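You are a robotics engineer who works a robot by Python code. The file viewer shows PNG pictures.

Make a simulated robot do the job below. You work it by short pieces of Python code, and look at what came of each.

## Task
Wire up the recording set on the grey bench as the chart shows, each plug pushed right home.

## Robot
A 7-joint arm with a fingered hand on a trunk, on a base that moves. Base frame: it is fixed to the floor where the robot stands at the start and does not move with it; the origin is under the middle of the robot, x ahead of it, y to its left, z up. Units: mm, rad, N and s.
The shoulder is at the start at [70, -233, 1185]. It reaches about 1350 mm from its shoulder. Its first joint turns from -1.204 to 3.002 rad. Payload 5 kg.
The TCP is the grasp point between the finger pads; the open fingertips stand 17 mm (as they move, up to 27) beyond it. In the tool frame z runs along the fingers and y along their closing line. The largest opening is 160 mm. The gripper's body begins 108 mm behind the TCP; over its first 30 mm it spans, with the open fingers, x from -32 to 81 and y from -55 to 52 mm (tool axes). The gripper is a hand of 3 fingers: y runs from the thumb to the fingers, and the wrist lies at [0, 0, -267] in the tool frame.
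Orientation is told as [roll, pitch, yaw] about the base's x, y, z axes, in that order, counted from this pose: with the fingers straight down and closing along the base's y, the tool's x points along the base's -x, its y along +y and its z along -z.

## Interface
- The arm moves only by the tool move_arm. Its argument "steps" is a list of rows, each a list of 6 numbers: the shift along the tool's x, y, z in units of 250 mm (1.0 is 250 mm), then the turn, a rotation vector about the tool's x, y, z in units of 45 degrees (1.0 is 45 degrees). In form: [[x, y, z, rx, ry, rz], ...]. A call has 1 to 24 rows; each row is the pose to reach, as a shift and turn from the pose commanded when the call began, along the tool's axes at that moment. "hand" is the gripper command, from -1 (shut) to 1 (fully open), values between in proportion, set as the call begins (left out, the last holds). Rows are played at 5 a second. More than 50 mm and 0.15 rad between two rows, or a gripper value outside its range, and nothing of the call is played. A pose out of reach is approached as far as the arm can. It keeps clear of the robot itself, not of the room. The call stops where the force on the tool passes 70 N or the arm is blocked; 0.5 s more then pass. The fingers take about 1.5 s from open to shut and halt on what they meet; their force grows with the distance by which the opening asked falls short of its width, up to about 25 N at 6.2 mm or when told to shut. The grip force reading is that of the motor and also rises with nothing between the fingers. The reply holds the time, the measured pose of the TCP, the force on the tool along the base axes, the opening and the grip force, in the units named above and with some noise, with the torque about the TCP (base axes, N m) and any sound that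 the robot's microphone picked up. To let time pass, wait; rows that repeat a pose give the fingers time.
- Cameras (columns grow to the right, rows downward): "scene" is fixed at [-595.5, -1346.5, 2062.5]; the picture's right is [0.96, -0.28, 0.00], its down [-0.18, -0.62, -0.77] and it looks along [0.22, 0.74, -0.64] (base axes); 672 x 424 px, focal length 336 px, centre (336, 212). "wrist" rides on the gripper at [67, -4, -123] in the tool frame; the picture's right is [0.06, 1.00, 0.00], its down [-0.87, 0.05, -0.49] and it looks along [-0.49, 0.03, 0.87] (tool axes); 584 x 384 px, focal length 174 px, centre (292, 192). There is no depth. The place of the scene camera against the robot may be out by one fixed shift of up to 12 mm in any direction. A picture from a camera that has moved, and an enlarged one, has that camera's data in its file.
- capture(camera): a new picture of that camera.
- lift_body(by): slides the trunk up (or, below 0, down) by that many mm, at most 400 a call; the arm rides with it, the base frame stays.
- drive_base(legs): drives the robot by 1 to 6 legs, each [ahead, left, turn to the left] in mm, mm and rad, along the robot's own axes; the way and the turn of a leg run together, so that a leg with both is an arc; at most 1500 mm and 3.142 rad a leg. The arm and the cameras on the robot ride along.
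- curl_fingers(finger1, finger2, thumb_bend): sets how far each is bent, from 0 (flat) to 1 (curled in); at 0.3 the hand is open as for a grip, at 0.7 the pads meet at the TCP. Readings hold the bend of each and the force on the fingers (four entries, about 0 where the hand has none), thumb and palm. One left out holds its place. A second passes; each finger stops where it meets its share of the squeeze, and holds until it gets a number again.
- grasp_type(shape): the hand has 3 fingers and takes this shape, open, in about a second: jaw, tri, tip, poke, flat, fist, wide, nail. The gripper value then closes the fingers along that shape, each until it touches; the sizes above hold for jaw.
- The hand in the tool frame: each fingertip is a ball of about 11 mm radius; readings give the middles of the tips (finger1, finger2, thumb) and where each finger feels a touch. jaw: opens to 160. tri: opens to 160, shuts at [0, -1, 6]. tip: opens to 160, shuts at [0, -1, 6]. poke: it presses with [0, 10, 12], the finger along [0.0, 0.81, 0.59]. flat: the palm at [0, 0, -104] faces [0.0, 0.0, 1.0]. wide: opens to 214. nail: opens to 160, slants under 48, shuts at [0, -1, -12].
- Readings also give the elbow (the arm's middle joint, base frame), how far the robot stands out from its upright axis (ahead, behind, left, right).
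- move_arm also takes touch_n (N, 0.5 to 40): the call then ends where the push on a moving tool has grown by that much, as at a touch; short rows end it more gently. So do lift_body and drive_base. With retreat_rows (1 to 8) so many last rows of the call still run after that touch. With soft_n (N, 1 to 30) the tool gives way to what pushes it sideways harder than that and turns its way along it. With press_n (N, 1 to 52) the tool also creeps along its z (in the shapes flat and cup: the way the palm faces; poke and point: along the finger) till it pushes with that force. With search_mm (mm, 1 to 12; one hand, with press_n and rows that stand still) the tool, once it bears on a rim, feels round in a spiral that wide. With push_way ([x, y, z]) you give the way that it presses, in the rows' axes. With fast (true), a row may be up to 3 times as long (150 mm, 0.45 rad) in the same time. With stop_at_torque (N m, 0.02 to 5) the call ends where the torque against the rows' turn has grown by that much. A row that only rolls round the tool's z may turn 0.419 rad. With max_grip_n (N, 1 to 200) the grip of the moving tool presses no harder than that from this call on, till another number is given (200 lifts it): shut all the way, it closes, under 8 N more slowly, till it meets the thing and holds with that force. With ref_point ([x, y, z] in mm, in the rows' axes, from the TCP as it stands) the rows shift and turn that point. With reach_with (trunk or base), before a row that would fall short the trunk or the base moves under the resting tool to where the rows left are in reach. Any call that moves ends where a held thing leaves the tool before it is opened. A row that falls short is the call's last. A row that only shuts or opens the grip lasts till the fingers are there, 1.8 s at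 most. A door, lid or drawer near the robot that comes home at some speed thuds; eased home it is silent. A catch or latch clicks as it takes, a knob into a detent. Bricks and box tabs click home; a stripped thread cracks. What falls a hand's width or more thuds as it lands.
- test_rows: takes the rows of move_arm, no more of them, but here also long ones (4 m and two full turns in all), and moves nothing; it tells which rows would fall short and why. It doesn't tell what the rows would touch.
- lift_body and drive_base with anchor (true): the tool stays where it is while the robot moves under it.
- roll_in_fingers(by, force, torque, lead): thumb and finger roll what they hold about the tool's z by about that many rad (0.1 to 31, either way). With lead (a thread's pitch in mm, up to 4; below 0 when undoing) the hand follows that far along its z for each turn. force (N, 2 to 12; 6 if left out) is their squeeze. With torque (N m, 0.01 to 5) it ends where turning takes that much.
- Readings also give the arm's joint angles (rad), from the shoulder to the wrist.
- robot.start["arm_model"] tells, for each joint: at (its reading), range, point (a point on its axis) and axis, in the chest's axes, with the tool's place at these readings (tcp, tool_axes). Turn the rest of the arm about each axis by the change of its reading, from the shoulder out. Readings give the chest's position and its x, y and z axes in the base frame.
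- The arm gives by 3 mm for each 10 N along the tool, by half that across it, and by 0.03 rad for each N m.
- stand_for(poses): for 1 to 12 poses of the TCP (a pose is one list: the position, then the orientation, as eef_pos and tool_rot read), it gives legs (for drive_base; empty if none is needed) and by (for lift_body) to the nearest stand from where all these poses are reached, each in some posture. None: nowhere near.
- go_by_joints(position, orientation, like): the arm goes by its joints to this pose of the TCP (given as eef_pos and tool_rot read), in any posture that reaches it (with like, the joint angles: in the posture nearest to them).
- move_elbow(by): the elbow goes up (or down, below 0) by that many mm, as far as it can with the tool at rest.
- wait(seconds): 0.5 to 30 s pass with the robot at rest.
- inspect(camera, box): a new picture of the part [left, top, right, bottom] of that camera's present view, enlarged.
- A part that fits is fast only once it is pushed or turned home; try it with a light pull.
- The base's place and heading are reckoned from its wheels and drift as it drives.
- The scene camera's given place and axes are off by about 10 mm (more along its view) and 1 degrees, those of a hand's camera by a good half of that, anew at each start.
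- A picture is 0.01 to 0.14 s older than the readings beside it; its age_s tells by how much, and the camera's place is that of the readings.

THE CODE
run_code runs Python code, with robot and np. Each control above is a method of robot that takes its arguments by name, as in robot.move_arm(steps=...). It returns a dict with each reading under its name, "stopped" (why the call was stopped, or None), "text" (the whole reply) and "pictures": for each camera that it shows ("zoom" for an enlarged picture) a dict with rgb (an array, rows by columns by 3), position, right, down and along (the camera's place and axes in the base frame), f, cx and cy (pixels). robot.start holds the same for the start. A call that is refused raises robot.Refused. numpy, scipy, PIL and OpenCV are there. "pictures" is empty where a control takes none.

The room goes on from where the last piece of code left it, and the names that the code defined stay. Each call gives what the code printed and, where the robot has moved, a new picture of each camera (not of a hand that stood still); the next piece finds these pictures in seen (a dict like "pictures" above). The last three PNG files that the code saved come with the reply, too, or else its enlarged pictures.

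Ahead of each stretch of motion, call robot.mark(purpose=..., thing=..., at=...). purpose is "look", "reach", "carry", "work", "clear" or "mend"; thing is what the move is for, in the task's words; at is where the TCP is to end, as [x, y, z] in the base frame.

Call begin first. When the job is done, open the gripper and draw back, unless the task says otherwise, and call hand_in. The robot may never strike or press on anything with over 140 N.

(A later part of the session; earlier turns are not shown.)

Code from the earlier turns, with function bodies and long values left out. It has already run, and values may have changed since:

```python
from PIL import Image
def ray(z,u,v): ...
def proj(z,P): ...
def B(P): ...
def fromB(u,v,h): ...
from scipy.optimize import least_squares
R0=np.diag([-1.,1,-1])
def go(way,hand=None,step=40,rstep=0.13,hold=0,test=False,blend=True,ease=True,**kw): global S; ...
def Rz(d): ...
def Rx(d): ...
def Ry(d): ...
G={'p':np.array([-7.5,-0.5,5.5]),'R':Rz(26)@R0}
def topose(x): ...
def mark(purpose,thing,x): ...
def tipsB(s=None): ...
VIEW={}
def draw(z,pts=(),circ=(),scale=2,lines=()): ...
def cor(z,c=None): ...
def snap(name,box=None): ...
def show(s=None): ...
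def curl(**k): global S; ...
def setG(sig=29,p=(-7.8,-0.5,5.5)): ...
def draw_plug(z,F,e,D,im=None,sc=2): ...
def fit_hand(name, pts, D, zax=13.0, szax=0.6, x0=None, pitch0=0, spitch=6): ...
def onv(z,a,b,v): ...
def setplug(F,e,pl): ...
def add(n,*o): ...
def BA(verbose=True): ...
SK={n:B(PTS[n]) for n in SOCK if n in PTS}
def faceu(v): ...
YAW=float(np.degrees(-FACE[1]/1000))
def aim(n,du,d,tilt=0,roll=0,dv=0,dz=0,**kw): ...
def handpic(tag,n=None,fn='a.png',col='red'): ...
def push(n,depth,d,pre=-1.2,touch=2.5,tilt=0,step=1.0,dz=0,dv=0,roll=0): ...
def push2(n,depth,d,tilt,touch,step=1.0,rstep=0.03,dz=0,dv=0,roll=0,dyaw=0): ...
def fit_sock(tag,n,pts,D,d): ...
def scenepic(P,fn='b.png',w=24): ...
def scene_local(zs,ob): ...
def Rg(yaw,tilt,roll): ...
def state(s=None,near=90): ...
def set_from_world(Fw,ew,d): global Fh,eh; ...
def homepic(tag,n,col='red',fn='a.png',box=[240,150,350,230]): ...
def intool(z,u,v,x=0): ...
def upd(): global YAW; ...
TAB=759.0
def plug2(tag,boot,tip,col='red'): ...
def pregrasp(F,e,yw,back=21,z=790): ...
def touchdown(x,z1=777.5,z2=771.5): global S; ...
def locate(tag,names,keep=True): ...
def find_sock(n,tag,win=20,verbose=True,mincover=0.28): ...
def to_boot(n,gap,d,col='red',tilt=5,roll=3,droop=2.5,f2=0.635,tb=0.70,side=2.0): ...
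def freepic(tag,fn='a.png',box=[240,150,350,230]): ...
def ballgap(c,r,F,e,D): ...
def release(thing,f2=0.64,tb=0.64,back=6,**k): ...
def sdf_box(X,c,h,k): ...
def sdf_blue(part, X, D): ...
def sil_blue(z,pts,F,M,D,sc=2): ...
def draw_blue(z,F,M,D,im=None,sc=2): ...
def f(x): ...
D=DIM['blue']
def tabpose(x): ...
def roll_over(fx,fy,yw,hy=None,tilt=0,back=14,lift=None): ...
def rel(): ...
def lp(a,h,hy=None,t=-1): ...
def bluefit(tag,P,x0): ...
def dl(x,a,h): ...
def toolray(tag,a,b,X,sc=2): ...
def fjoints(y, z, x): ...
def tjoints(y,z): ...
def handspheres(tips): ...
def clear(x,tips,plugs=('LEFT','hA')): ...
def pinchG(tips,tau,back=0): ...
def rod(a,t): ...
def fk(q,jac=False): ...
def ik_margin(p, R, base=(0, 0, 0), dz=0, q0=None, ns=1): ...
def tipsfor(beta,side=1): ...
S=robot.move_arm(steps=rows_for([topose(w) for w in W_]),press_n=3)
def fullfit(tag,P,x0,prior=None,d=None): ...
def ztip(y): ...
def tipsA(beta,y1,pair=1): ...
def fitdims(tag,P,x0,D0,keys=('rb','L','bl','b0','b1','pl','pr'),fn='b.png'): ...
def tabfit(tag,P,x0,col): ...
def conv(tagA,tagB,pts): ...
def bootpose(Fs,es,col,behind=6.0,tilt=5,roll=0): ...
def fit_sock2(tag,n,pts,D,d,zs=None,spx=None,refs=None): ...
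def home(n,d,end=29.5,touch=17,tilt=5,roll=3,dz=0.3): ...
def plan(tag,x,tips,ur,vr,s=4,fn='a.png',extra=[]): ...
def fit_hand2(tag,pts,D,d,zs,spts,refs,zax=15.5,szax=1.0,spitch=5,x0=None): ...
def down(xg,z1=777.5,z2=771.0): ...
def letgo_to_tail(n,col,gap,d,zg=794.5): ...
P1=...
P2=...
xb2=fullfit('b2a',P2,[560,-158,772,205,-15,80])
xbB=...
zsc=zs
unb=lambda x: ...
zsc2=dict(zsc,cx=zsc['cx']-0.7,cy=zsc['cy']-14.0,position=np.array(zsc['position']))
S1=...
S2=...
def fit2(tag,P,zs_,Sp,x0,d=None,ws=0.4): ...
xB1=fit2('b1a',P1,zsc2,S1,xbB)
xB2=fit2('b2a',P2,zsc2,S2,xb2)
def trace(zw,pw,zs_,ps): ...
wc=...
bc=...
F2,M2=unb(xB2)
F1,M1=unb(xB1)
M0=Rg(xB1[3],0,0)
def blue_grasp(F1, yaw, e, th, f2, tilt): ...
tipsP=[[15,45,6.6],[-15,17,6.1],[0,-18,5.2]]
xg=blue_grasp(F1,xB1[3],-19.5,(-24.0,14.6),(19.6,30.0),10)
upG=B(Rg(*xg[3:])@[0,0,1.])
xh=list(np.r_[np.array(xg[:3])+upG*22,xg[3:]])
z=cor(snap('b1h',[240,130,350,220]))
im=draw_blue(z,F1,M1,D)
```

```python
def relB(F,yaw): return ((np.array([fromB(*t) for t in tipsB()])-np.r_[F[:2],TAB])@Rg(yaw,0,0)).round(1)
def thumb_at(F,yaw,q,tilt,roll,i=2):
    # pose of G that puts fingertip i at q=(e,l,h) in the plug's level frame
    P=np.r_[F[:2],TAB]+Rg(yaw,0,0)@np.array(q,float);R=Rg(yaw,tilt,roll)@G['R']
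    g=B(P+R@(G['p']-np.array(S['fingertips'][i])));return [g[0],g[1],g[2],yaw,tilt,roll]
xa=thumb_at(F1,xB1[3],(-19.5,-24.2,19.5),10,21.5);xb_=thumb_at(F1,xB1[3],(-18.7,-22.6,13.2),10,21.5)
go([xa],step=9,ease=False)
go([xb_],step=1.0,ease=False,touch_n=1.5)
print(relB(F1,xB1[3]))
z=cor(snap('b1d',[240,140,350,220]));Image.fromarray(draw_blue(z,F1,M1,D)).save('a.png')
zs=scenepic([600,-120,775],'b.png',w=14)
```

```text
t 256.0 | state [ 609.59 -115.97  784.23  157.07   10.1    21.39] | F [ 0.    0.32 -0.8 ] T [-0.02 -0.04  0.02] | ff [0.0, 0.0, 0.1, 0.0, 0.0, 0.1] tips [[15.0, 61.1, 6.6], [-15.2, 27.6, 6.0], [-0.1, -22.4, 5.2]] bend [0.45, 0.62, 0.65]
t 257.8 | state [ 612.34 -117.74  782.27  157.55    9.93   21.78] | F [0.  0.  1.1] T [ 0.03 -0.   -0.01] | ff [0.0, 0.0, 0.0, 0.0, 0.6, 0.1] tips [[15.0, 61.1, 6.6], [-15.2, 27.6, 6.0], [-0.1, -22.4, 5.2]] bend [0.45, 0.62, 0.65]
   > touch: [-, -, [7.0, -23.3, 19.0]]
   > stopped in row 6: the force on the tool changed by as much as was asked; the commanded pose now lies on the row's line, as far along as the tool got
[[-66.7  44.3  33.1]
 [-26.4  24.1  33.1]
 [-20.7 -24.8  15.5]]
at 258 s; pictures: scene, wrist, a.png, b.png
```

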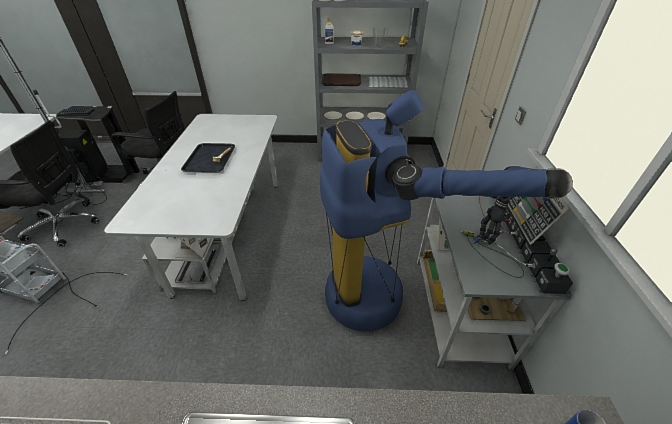

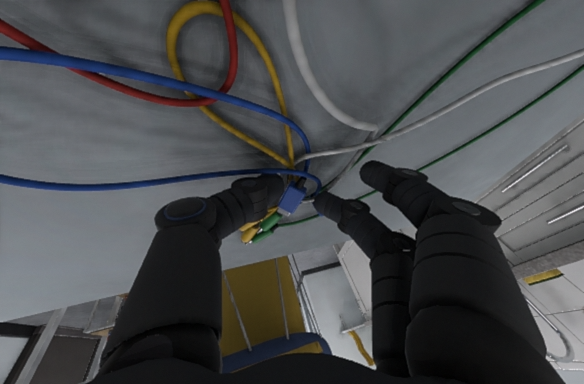

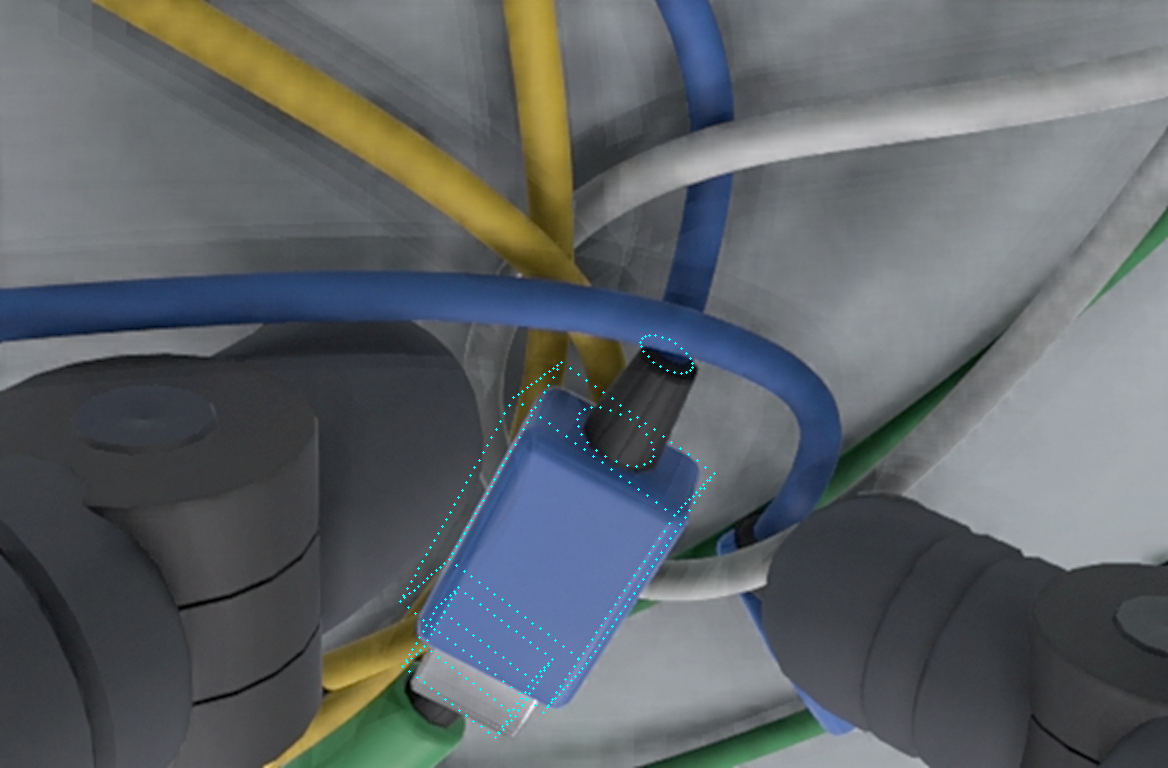

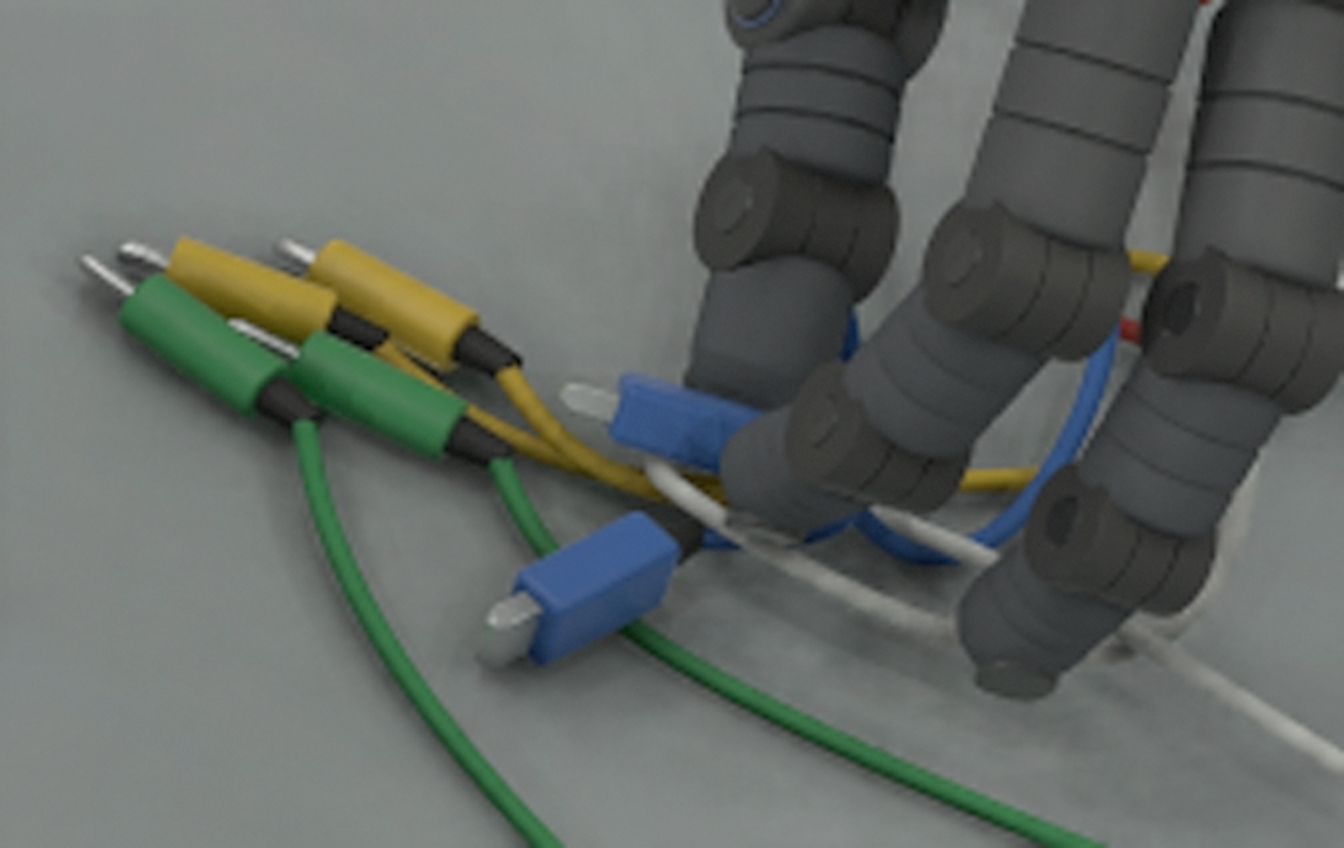

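```python
xc=thumb_at(F1,xB1[3],(-19.5,-21.6,14.2),3,18.5)
go([xc],step=2,rstep=0.05,ease=False,hold=1)
print(relB(F1,xB1[3]))
curl(finger2=0.705,thumb_bend=0.662)
print(relB(F1,xB1[3]))
z=cor(snap('b1e',[240,140,350,220]));Image.fromarray(draw_blue(z,F1,M1,D)).save('a.png')
zs=scenepic([600,-120,775],'b.png',w=14)
```

```text
t 259.1 | state [ 609.42 -120.69  781.72  156.89    2.98   18.43] | F [-0.13 -0.57  1.5 ] T [ 0.01 -0.03 -0.04] | ff [0.0, 0.1, 0.1, 0.1, 0.0, 0.0] tips [[15.0, 61.1, 6.6], [-15.5, 26.3, 6.2], [0.3, -21.8, 3.5]] bend [0.45, 0.62, 0.64]
[[-65.4  47.4  34.8]
 [-23.9  27.4  30.9]
 [-20.  -21.5  17.7]]
t 260.3 | state [ 609.34 -120.86  782.26  156.9     2.99   18.45] | F [ 0.31 -1.27  1.3 ] T [-0.02 -0.02  0.  ] | ff [0.0, 4.7, 0.1, 0.0, 6.5, 0.0] tips [[15.0, 61.1, 6.6], [-15.0, 10.1, 6.2], [0.2, -22.2, 5.1]] bend [0.45, 0.7, 0.65]
   > mean force: [-0.22, -0.6, 0.72]
   > touch: [-, [-12.6, 2.4, 6.6], [-1.5, -16.0, 8.7]]
[[-65.4  47.6  35.3]
 [-18.1  13.1  26.9]
 [-19.6 -21.1  16.6]]
at 261 s; pictures: scene, wrist, a.png, b.png
```

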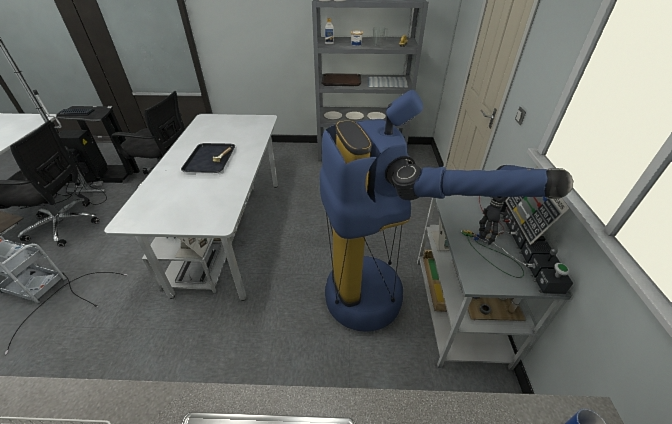

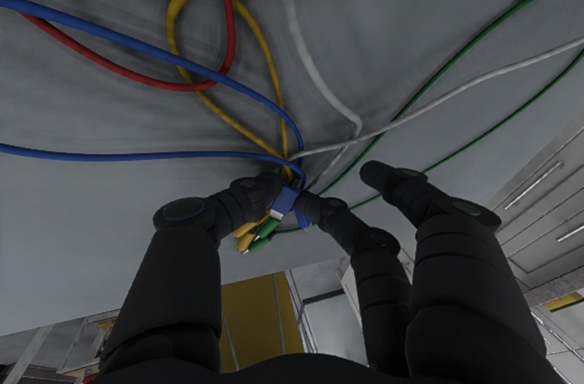

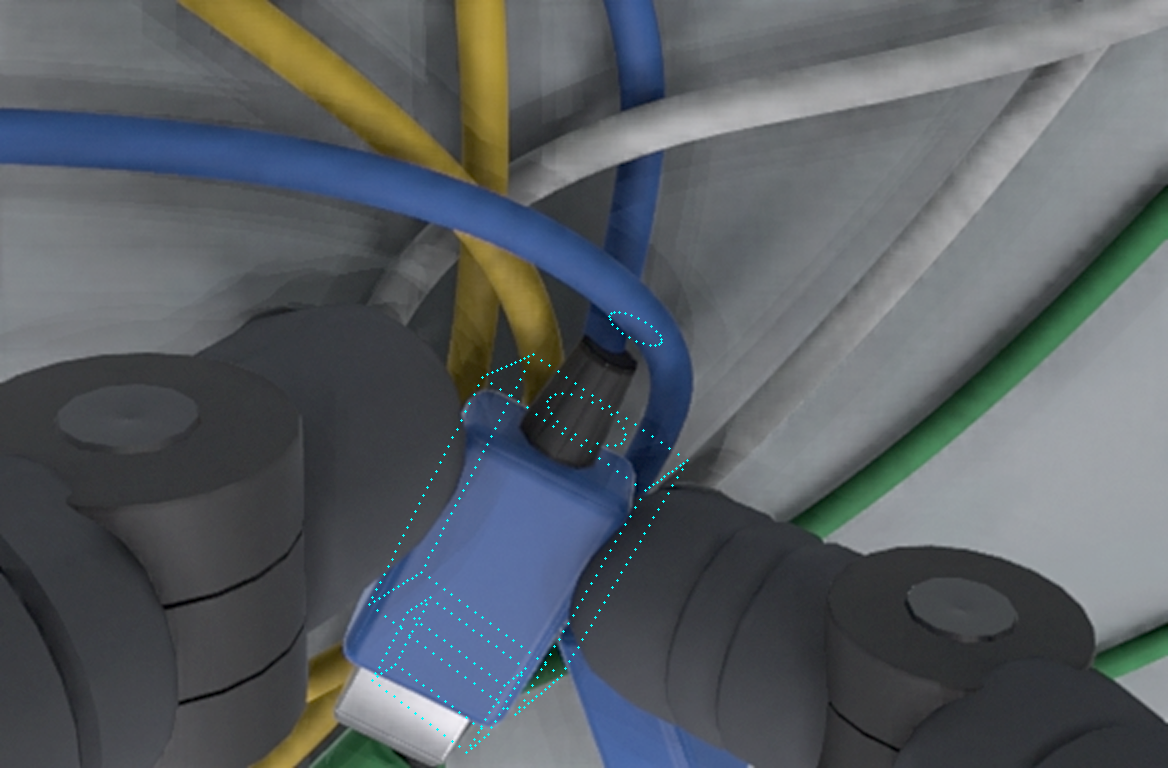

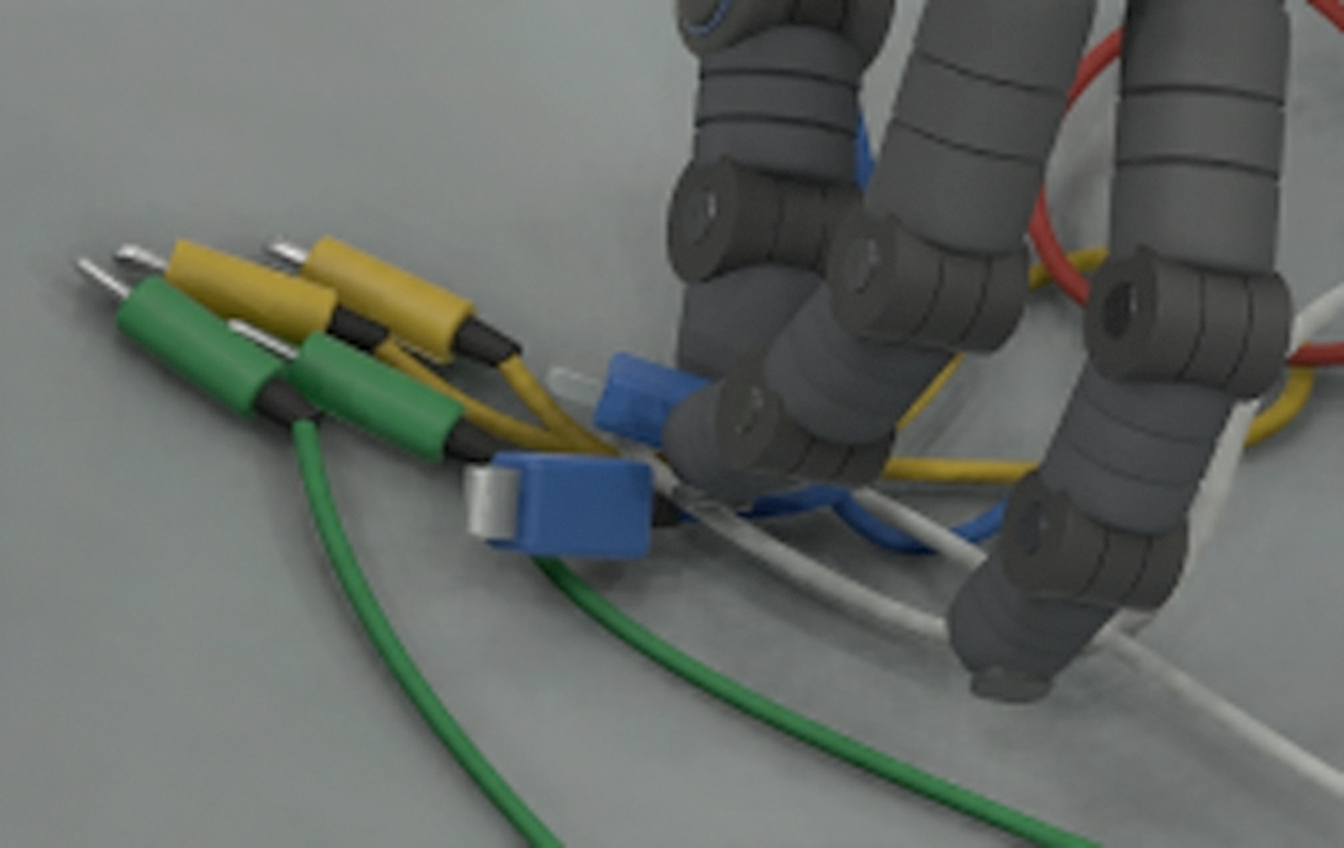

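```python
mark('carry','blue plug',[SK['hCAM'][0]-25,SK['hCAM'][1],SK['hCAM'][2],0,0,0])
curl(finger2=0.712,thumb_bend=0.672)
x=state(near=157);a=x.copy();a[2]+=32
go([a],step=8,hold=1)
z=cor(snap('b1f',[255,160,335,230]));Image.fromarray(draw(z)).save('a.png')
zs=scenepic([600,-120,790],'b.png',w=16)
```

```text
t 261.7 | state [ 609.46 -120.62  781.86  156.91    3.02   18.42] | F [0.6  0.73 0.4 ] T [ 0.01  0.01 -0.01] | ff [0.0, 10.1, 0.1, 0.0, 10.4, 0.1] tips [[15.0, 61.1, 6.6], [-14.6, 14.8, 5.6], [-0.5, -16.1, 5.5]] bend [0.45, 0.68, 0.69]
   > mean force: [0.2, 0.42, 1.17]
   > touch: [-, [-11.7, 7.1, 7.6], [-3.6, -7.5, 5.5]]
t 263.6 | state [ 608.39 -121.32  812.43  156.98    2.88   18.45] | F [ 0.6  -0.22 -1.1 ] T [ 0.02 -0.    0.  ] | ff [0.0, 4.1, 0.1, 0.0, 4.4, 0.0] tips [[15.0, 61.1, 6.6], [-15.1, 14.3, 6.5], [-0.2, -17.7, 4.1]] bend [0.45, 0.68, 0.66]
   > touch: [-, [-12.3, 6.4, 5.4], [-4.1, -9.8, 4.4]]
at 264 s; pictures: scene, wrist, a.png, b.png
```

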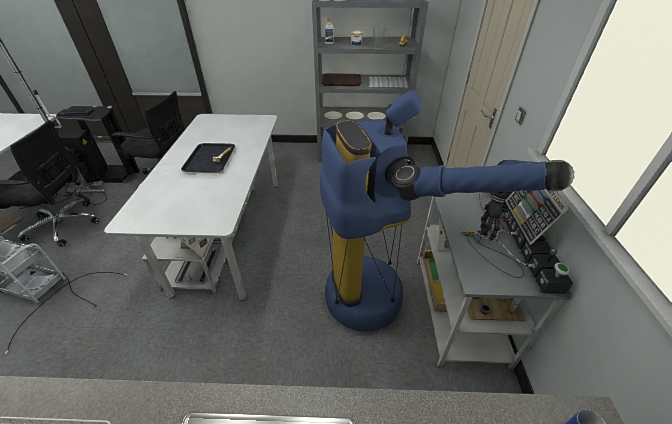

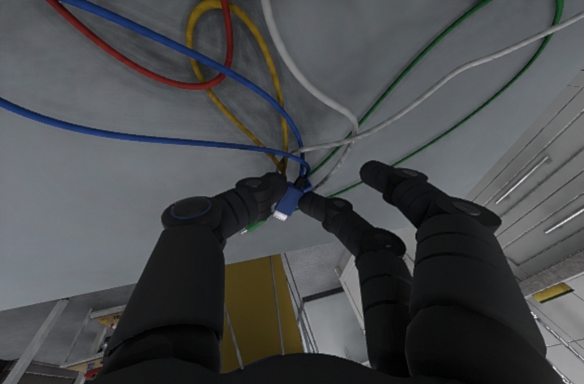

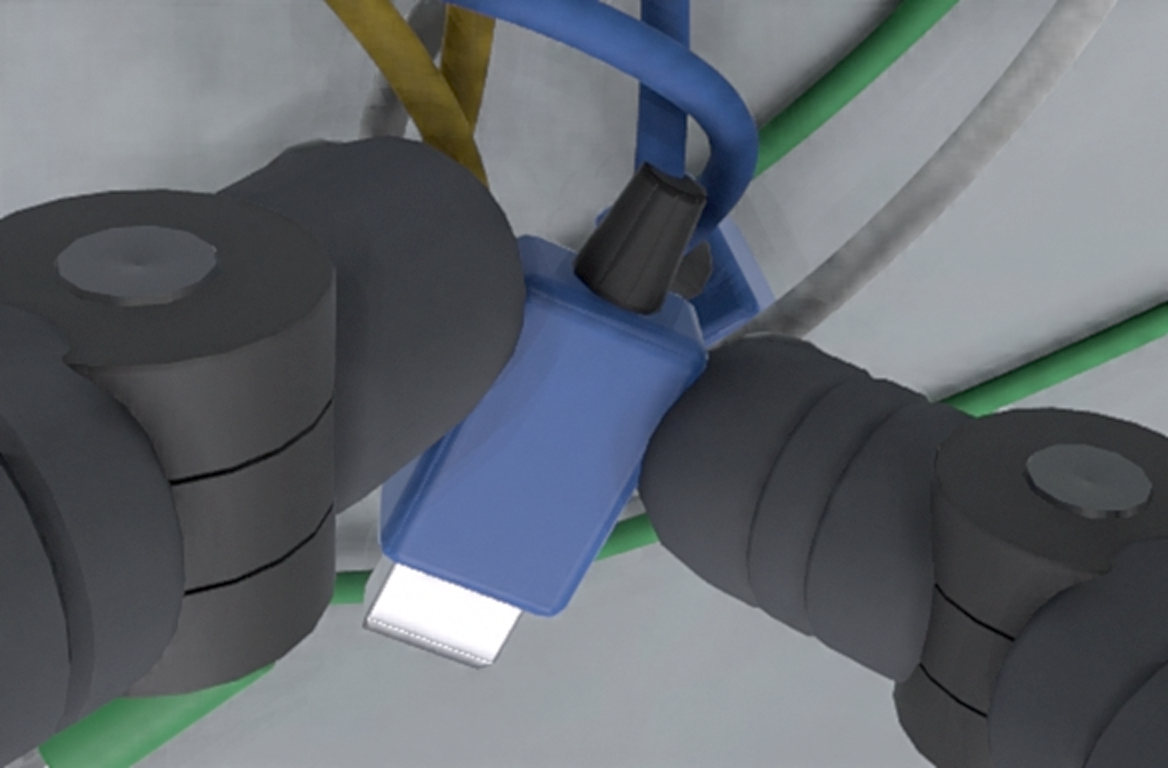

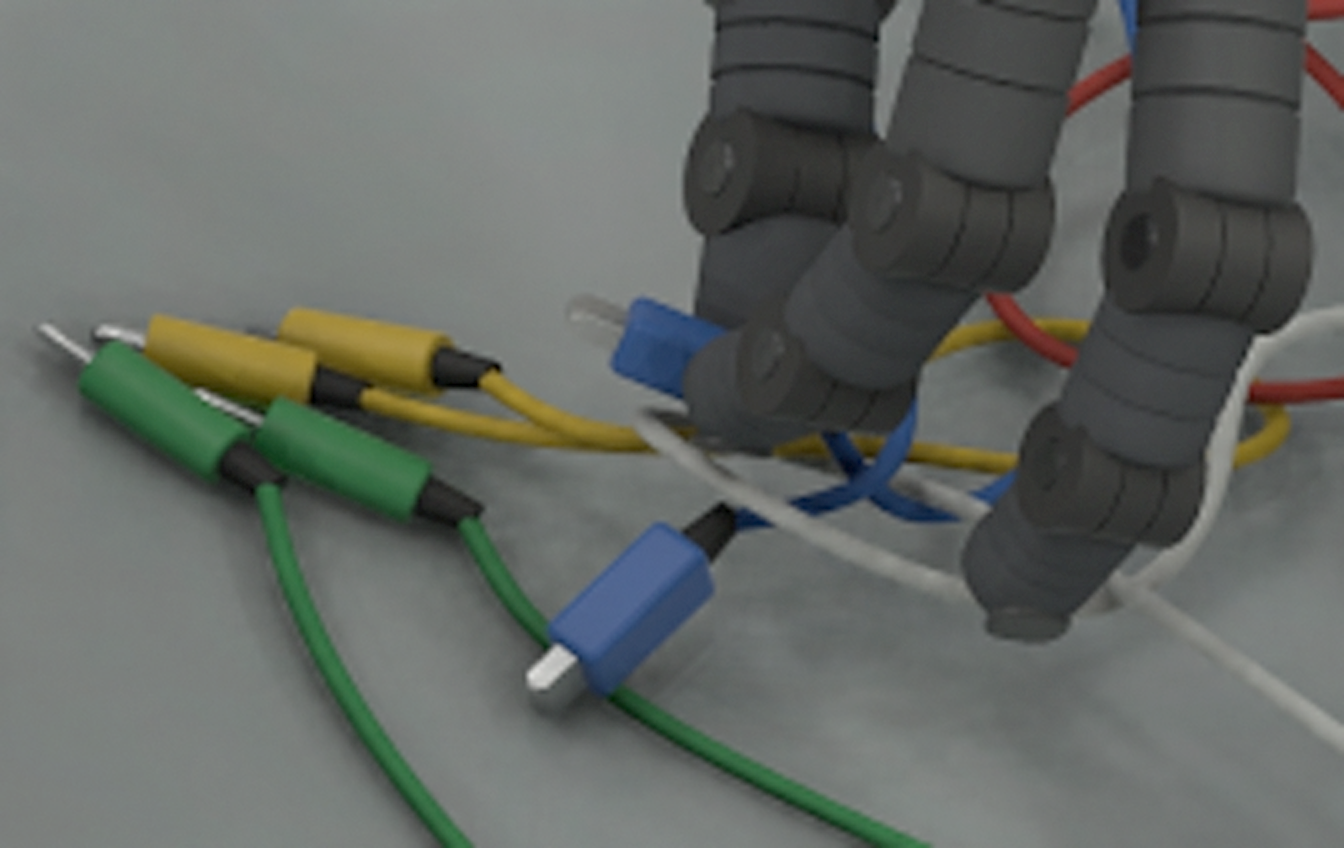

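```python
def edge_res(z,EP,F,M,D):
    # EP: list of (pixel, (point in plug frame), axis index)
    out=[]
    for (a,b),q,ax in EP:
        o,dd=ray(z,a/2,b/2);n=np.cross(dd,M[:,ax]);n/=np.linalg.norm(n);out.append((F+M@np.array(q,float)-o)@n)
    return np.array(out)
def blue_hand(tag,P,EP,x0,zs_=None,Sp=None,fn='a.png',prior=None):
    z=cor(VIEW[tag]);p,R=z['pose']
    def un(x): return x[:3],(Ry(x[4])@Rz(x[3])@R0).T@Rx(x[5])
    def f(x):
        F,M=un(x);r=np.r_[sil_blue(z,P,p+R@F,R@M,D)/0.2,edge_res(z,EP,p+R@F,R@M,D)/0.25]
        if zs_ is not None:r=np.r_[r,sil_blue(zs_,Sp,p+R@F,R@M,D)/0.6]
        if prior:r=np.r_[r,prior(x)]
        return r
    s=least_squares(f,x0,jac='3-point',x_scale=[1,1,1,2,2,2]);F,M=un(s.x)
    print(s.x,'sd',np.sqrt(np.diag(np.linalg.inv(s.jac.T@s.jac))),'res',s.fun.round(1))
    print('tips in plug frame',((np.array(z['tips'])-F)@M).round(1))
    Image.fromarray(draw_blue(z,p+R@F,R@M,D)).save(fn);return s.x,F,M
print((Rz(23)@R0).T)
P={'body':[(383,490),(381,548),(470,585),(550,616),(566,607),(600,548),(630,490),(706,360),(695,310),(530,236),(555,245)],
   'pin':[(385,560),(363,620),(420,645),(485,668),(500,650),(518,615)],'boot':[(640,168),(580,255),(705,200),(680,270)]}
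hw,ht=D['w']/2-0.35,D['t']/2-0.35
EP=[((545,295),(-26.65,0,ht),1),((670,345),(-26.65,0,ht),1),((400,522),(0,-hw,ht),0),((430,463),(0,-hw,ht),0),((393,568),(0,-6,2.25),0),((372,610),(0,-6,2.25),0)]
xh1,Fb,Mb=blue_hand('b1f',P,EP,[-25,-8,6,25,0,5])
p,R=VIEW['b1f']['pose'];zs2=dict(zs,cx=zs['cx']-0.7*28/32,cy=zs['cy']-14*28/32,position=np.array(zs['position']))
Image.fromarray(draw_blue(zs2,p+R@Fb,R@Mb,D)).save('b.png')
```

```text
[[-0.92 -0.39  0.  ]
 [-0.39  0.92  0.  ]
 [ 0.    0.   -1.  ]]
[-28.36  -9.11  10.76  23.29   4.18  -2.88] sd [0.39 0.07 0.53 0.29 0.87 1.08] res [-1.9  0.8  1.8  2.3 -1.5 -2.  -3.3 -2.4  0.1  1.   1.6 -1.  -0.1 -0.2
 -0.3  0.1 -0.6  1.9  0.4  2.1  2.2 -1.  -0.3  2.5  2.1  0.1  0.6]
tips in plug frame [[-67.1  46.8  11.4]
 [-21.1  15.9   6.6]
 [-21.9 -19.4   7.3]]
at 264 s; pictures: a.png, b.png
```

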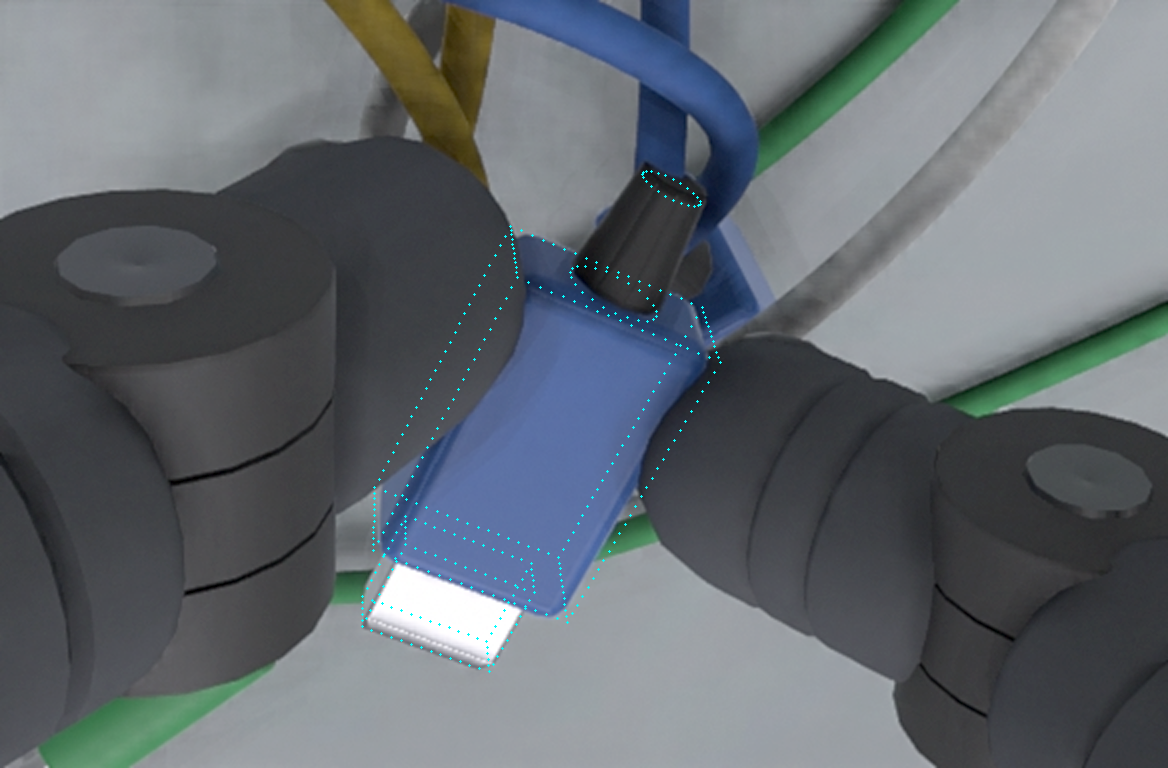

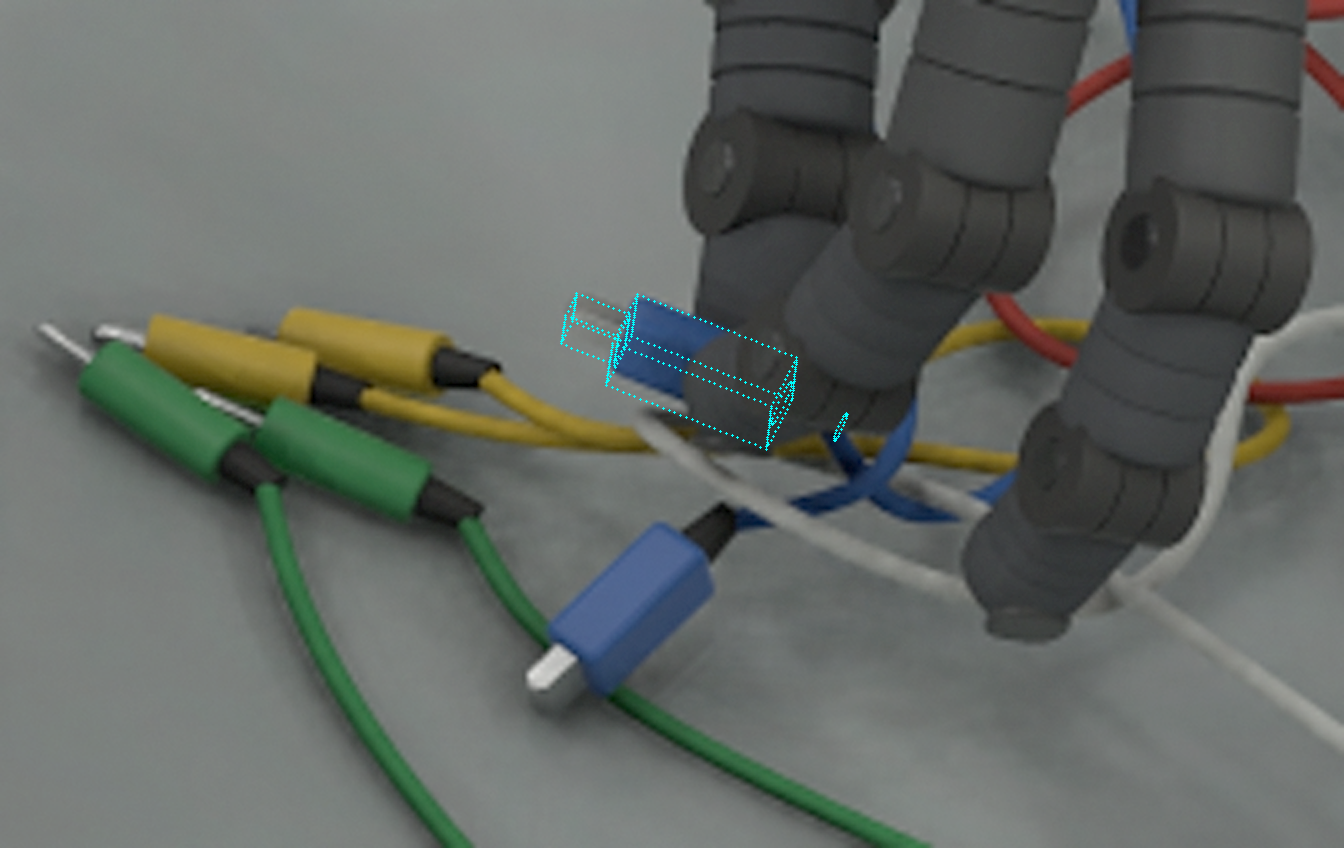

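```python
def setblue(F,M):
    G['p']=F+M[:,0]*D['pl'];G['R']=M.T.copy();print('G tip',G['p'])
pri=lambda x:[(x[2]+21*np.sin(np.radians(x[4]))-8.5)/0.7]
xh1,Fb,Mb=blue_hand('b1f',P,EP,xh1,prior=pri)
curl(finger2=0.722,thumb_bend=0.682)
setblue(Fb,Mb)
x=state(near=157);k=SK['hCAM'];print(x)
way=[[x[0]+3,x[1]+3,x[2]+35,x[3]-5,x[4],x[5]-3],[640,-70,865,100,3,8],[705,15,850,25,0,0],[k[0]-30,k[1],k[2]+6,YAW,0,0],[k[0]-10,k[1],k[2]+0.5,YAW,0,0]]
print(clear(way[-1],S['fingertips']))
go(way,step=35,hold=2)
d=locate('b1g',['hCAM','CAM','hB'])
z=cor(snap('b1i',[255,160,335,230]));p,R=z['pose'];Image.fromarray(draw_blue(z,p+R@Fb,R@Mb,D,im=draw(z,pts=[fromB(*(k-d))]))).save('a.png')
zs=scenepic([780,20,805],'b.png',w=14)
```

```text
[-27.27  -9.07   9.31  22.78   2.19  -2.92] sd [0.29 0.08 0.41 0.27 0.62 1.04] res [-2.3 -0.3  1.2  2.1 -1.9 -2.5 -3.9 -2.6 -1.1  0.6  1.1 -1.3 -0.3  0.1
  0.2 -0.1 -0.9  1.4 -0.   1.8  2.   0.1  0.3  2.8  2.5  0.4  0.8  2.3]
tips in plug frame [[-66.   48.    7.7]
 [-20.1  16.6   4.4]
 [-21.4 -18.7   5.1]]
t 266.0 | state [ 608.31 -121.17  812.35  156.99    2.88   18.47] | F [ 0.38  0.76 -1.6 ] T [ 0.01 -0.02  0.  ] | ff [0.1, 14.9, 0.0, 0.0, 15.0, 0.0] tips [[15.0, 61.1, 6.6], [-15.1, 14.3, 6.5], [0.2, -15.2, 5.8]] bend [0.45, 0.68, 0.69]
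   > mean force: [0.02, 0.1, -0.2]
   > touch: [-, [-12.4, 7.9, 6.7], [-4.8, -7.5, 6.4]]
G tip [-35.56 -12.55   8.97]
[ 579.92 -109.58  810.67  156.95    5.07   15.55]
{'table': (34.2, 'th0'), 'box': (12.8, 'th1'), 'LEFT': (193.7, 'f10'), 'hA': (10.8, 'th0'), 'chart': (14.7, 'th1')}
t 271.8 | state [784.66  39.29 803.91   0.44   0.13  -0.16] | F [-0.89 -0.82  0.1 ] T [-0.03  0.    0.01] | ff [0.0, 14.3, 0.1, 0.1, 15.2, 0.0] tips [[15.0, 61.1, 6.6], [-15.2, 14.8, 7.2], [0.3, -15.4, 5.4]] bend [0.45, 0.68, 0.69]
   > mean force: [-0.16, -1.25, -0.28]
   > touch: [-, [-12.5, 8.7, 6.7], [-4.3, -7.1, 5.6]]
   hCAM offset v,z [-0.22 -0.06] cover 0.75
   hB offset v,z [-0.4  -0.23] cover 1.0
pose correction [ 0.12  0.26 -0.04] res(sig) [ 0.04 -0.14  0.04  0.23] => ref [784.78  39.55 803.88]
at 273 s; pictures: scene, wrist, a.png, b.png
```

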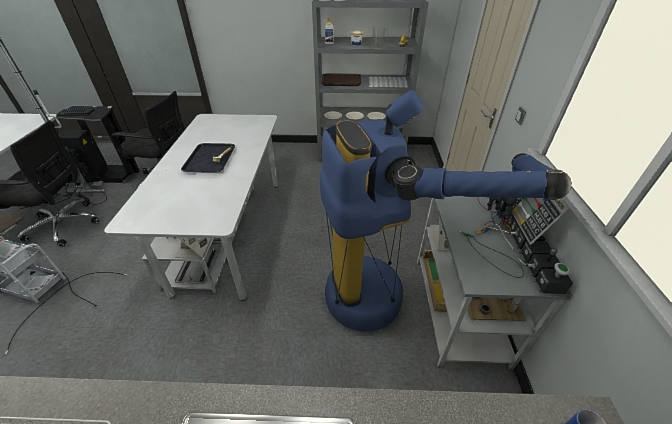

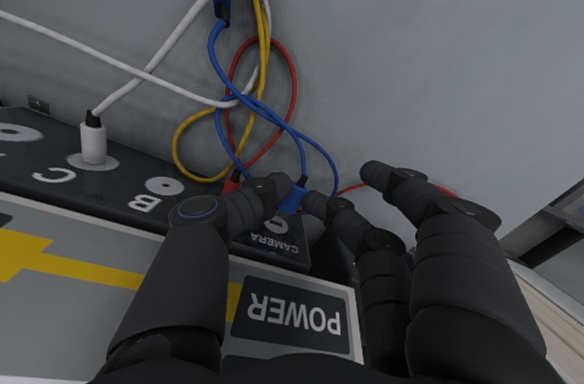

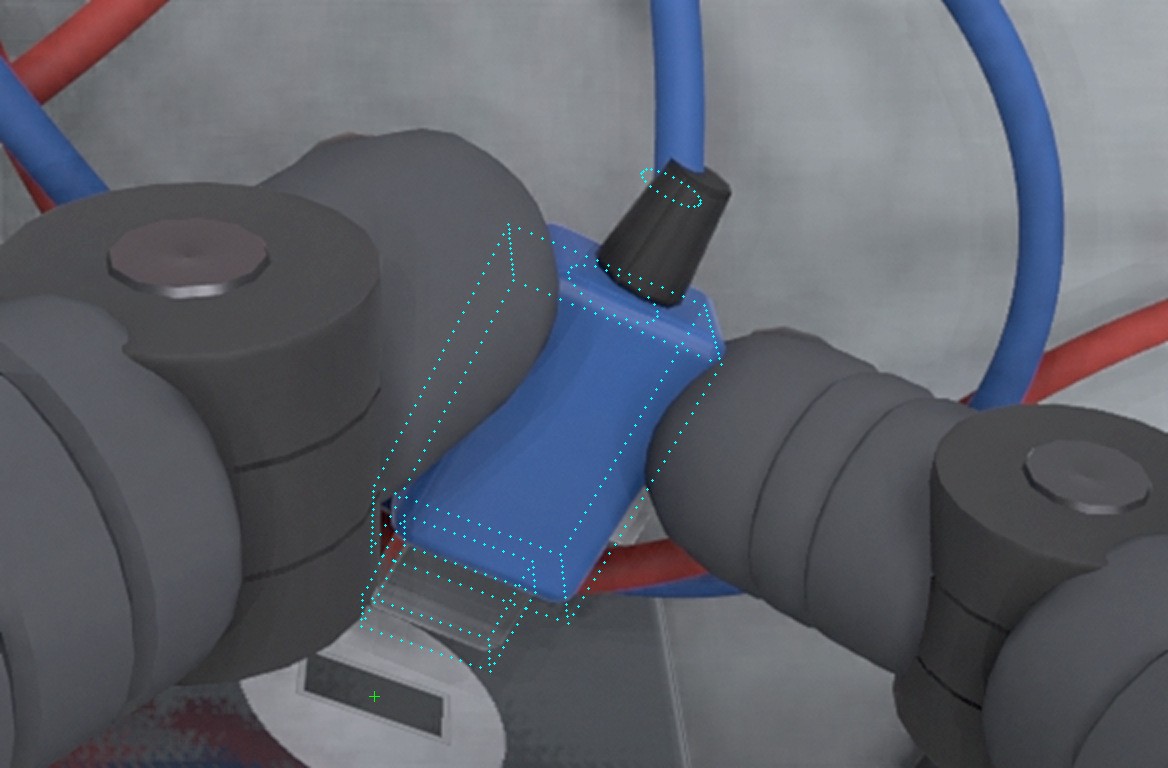

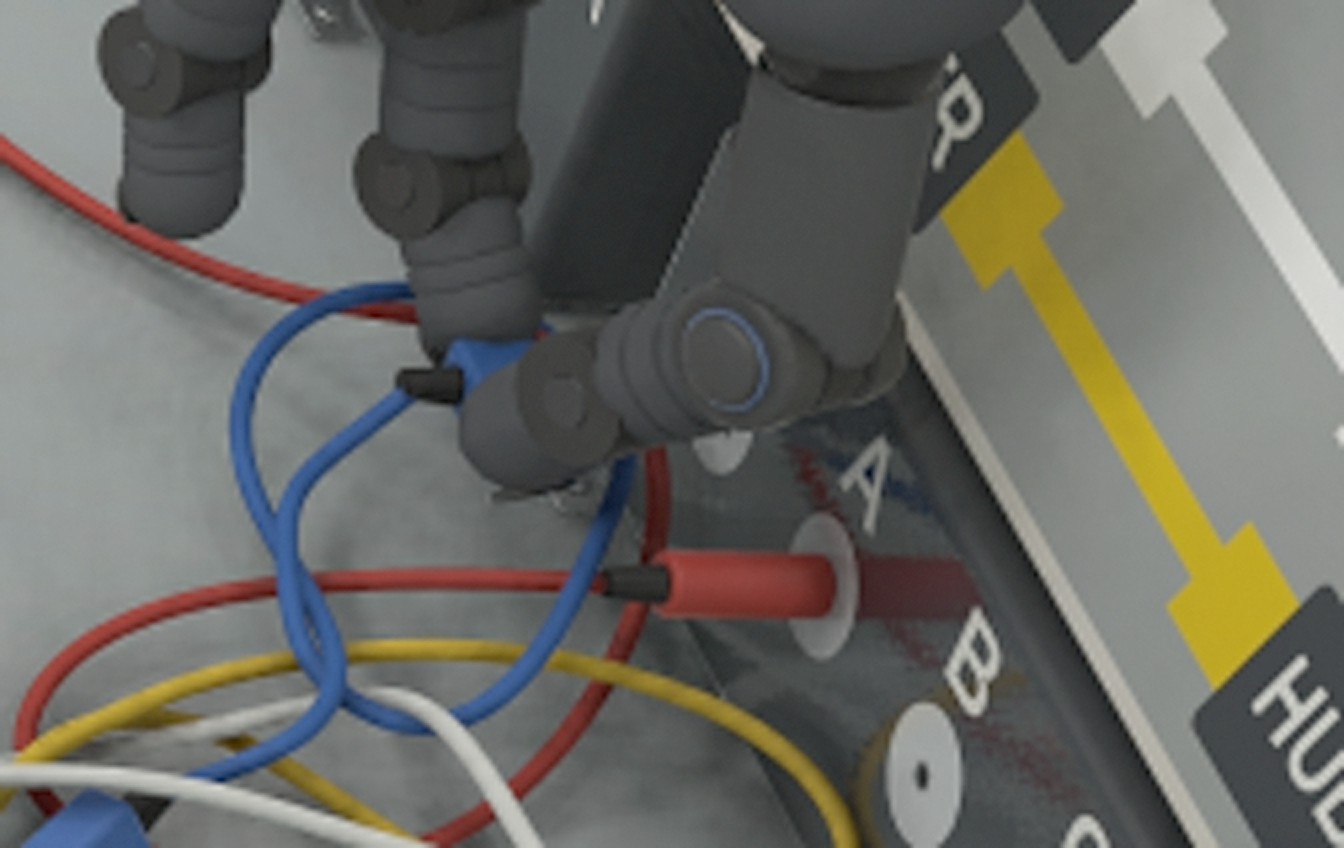

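```python
z=cor(snap('b1j',[268,170,324,230]))
im=draw(z).astype(float);im=np.clip((im-30)*1.7,0,255).astype(np.uint8);Image.fromarray(im).save('a.png')
zs=scenepic([772,38,803],'b.png',w=7)
```

```text
at 277 s; pictures: a.png, b.png
```

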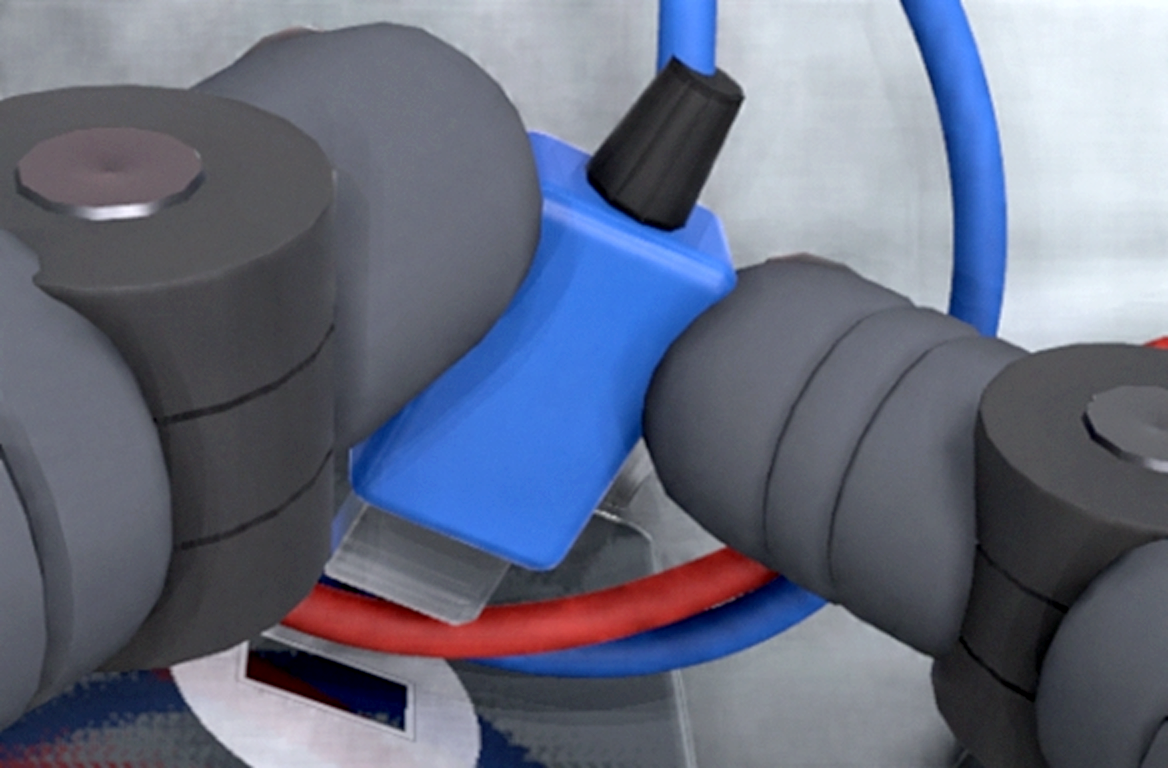

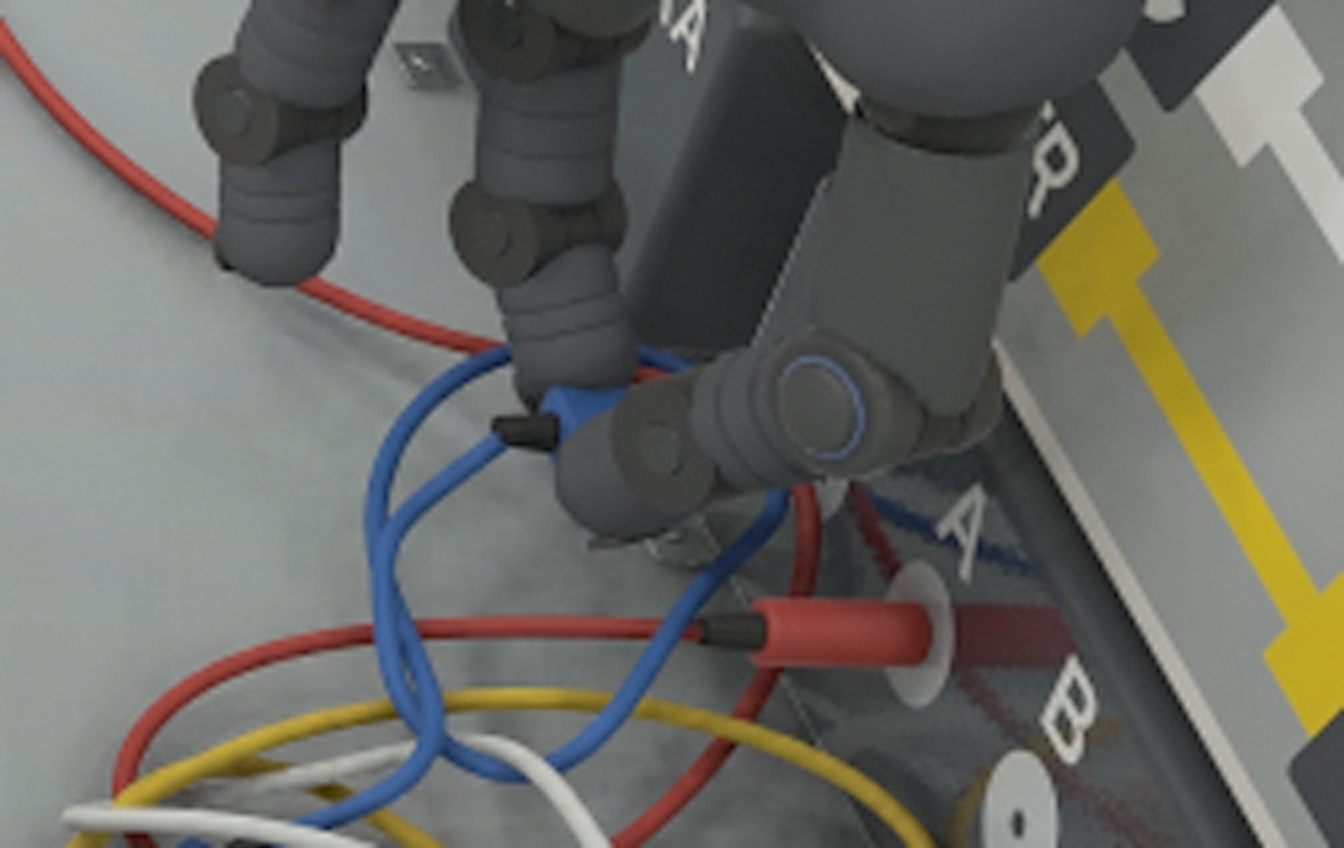

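```python
z=cor(snap('b1k',[268,170,324,230]))
im=draw(z).astype(float);im=np.clip((im-30)*1.7,0,255).astype(np.uint8);Image.fromarray(im).save('a.png')
zs=scenepic([700,-40,785],'b.png',w=26)
z=snap('b1l',[150,0,450,260]);Image.fromarray(draw(z)).save('c.png')
```

```text
at 277 s; pictures: a.png, b.png, c.png
```

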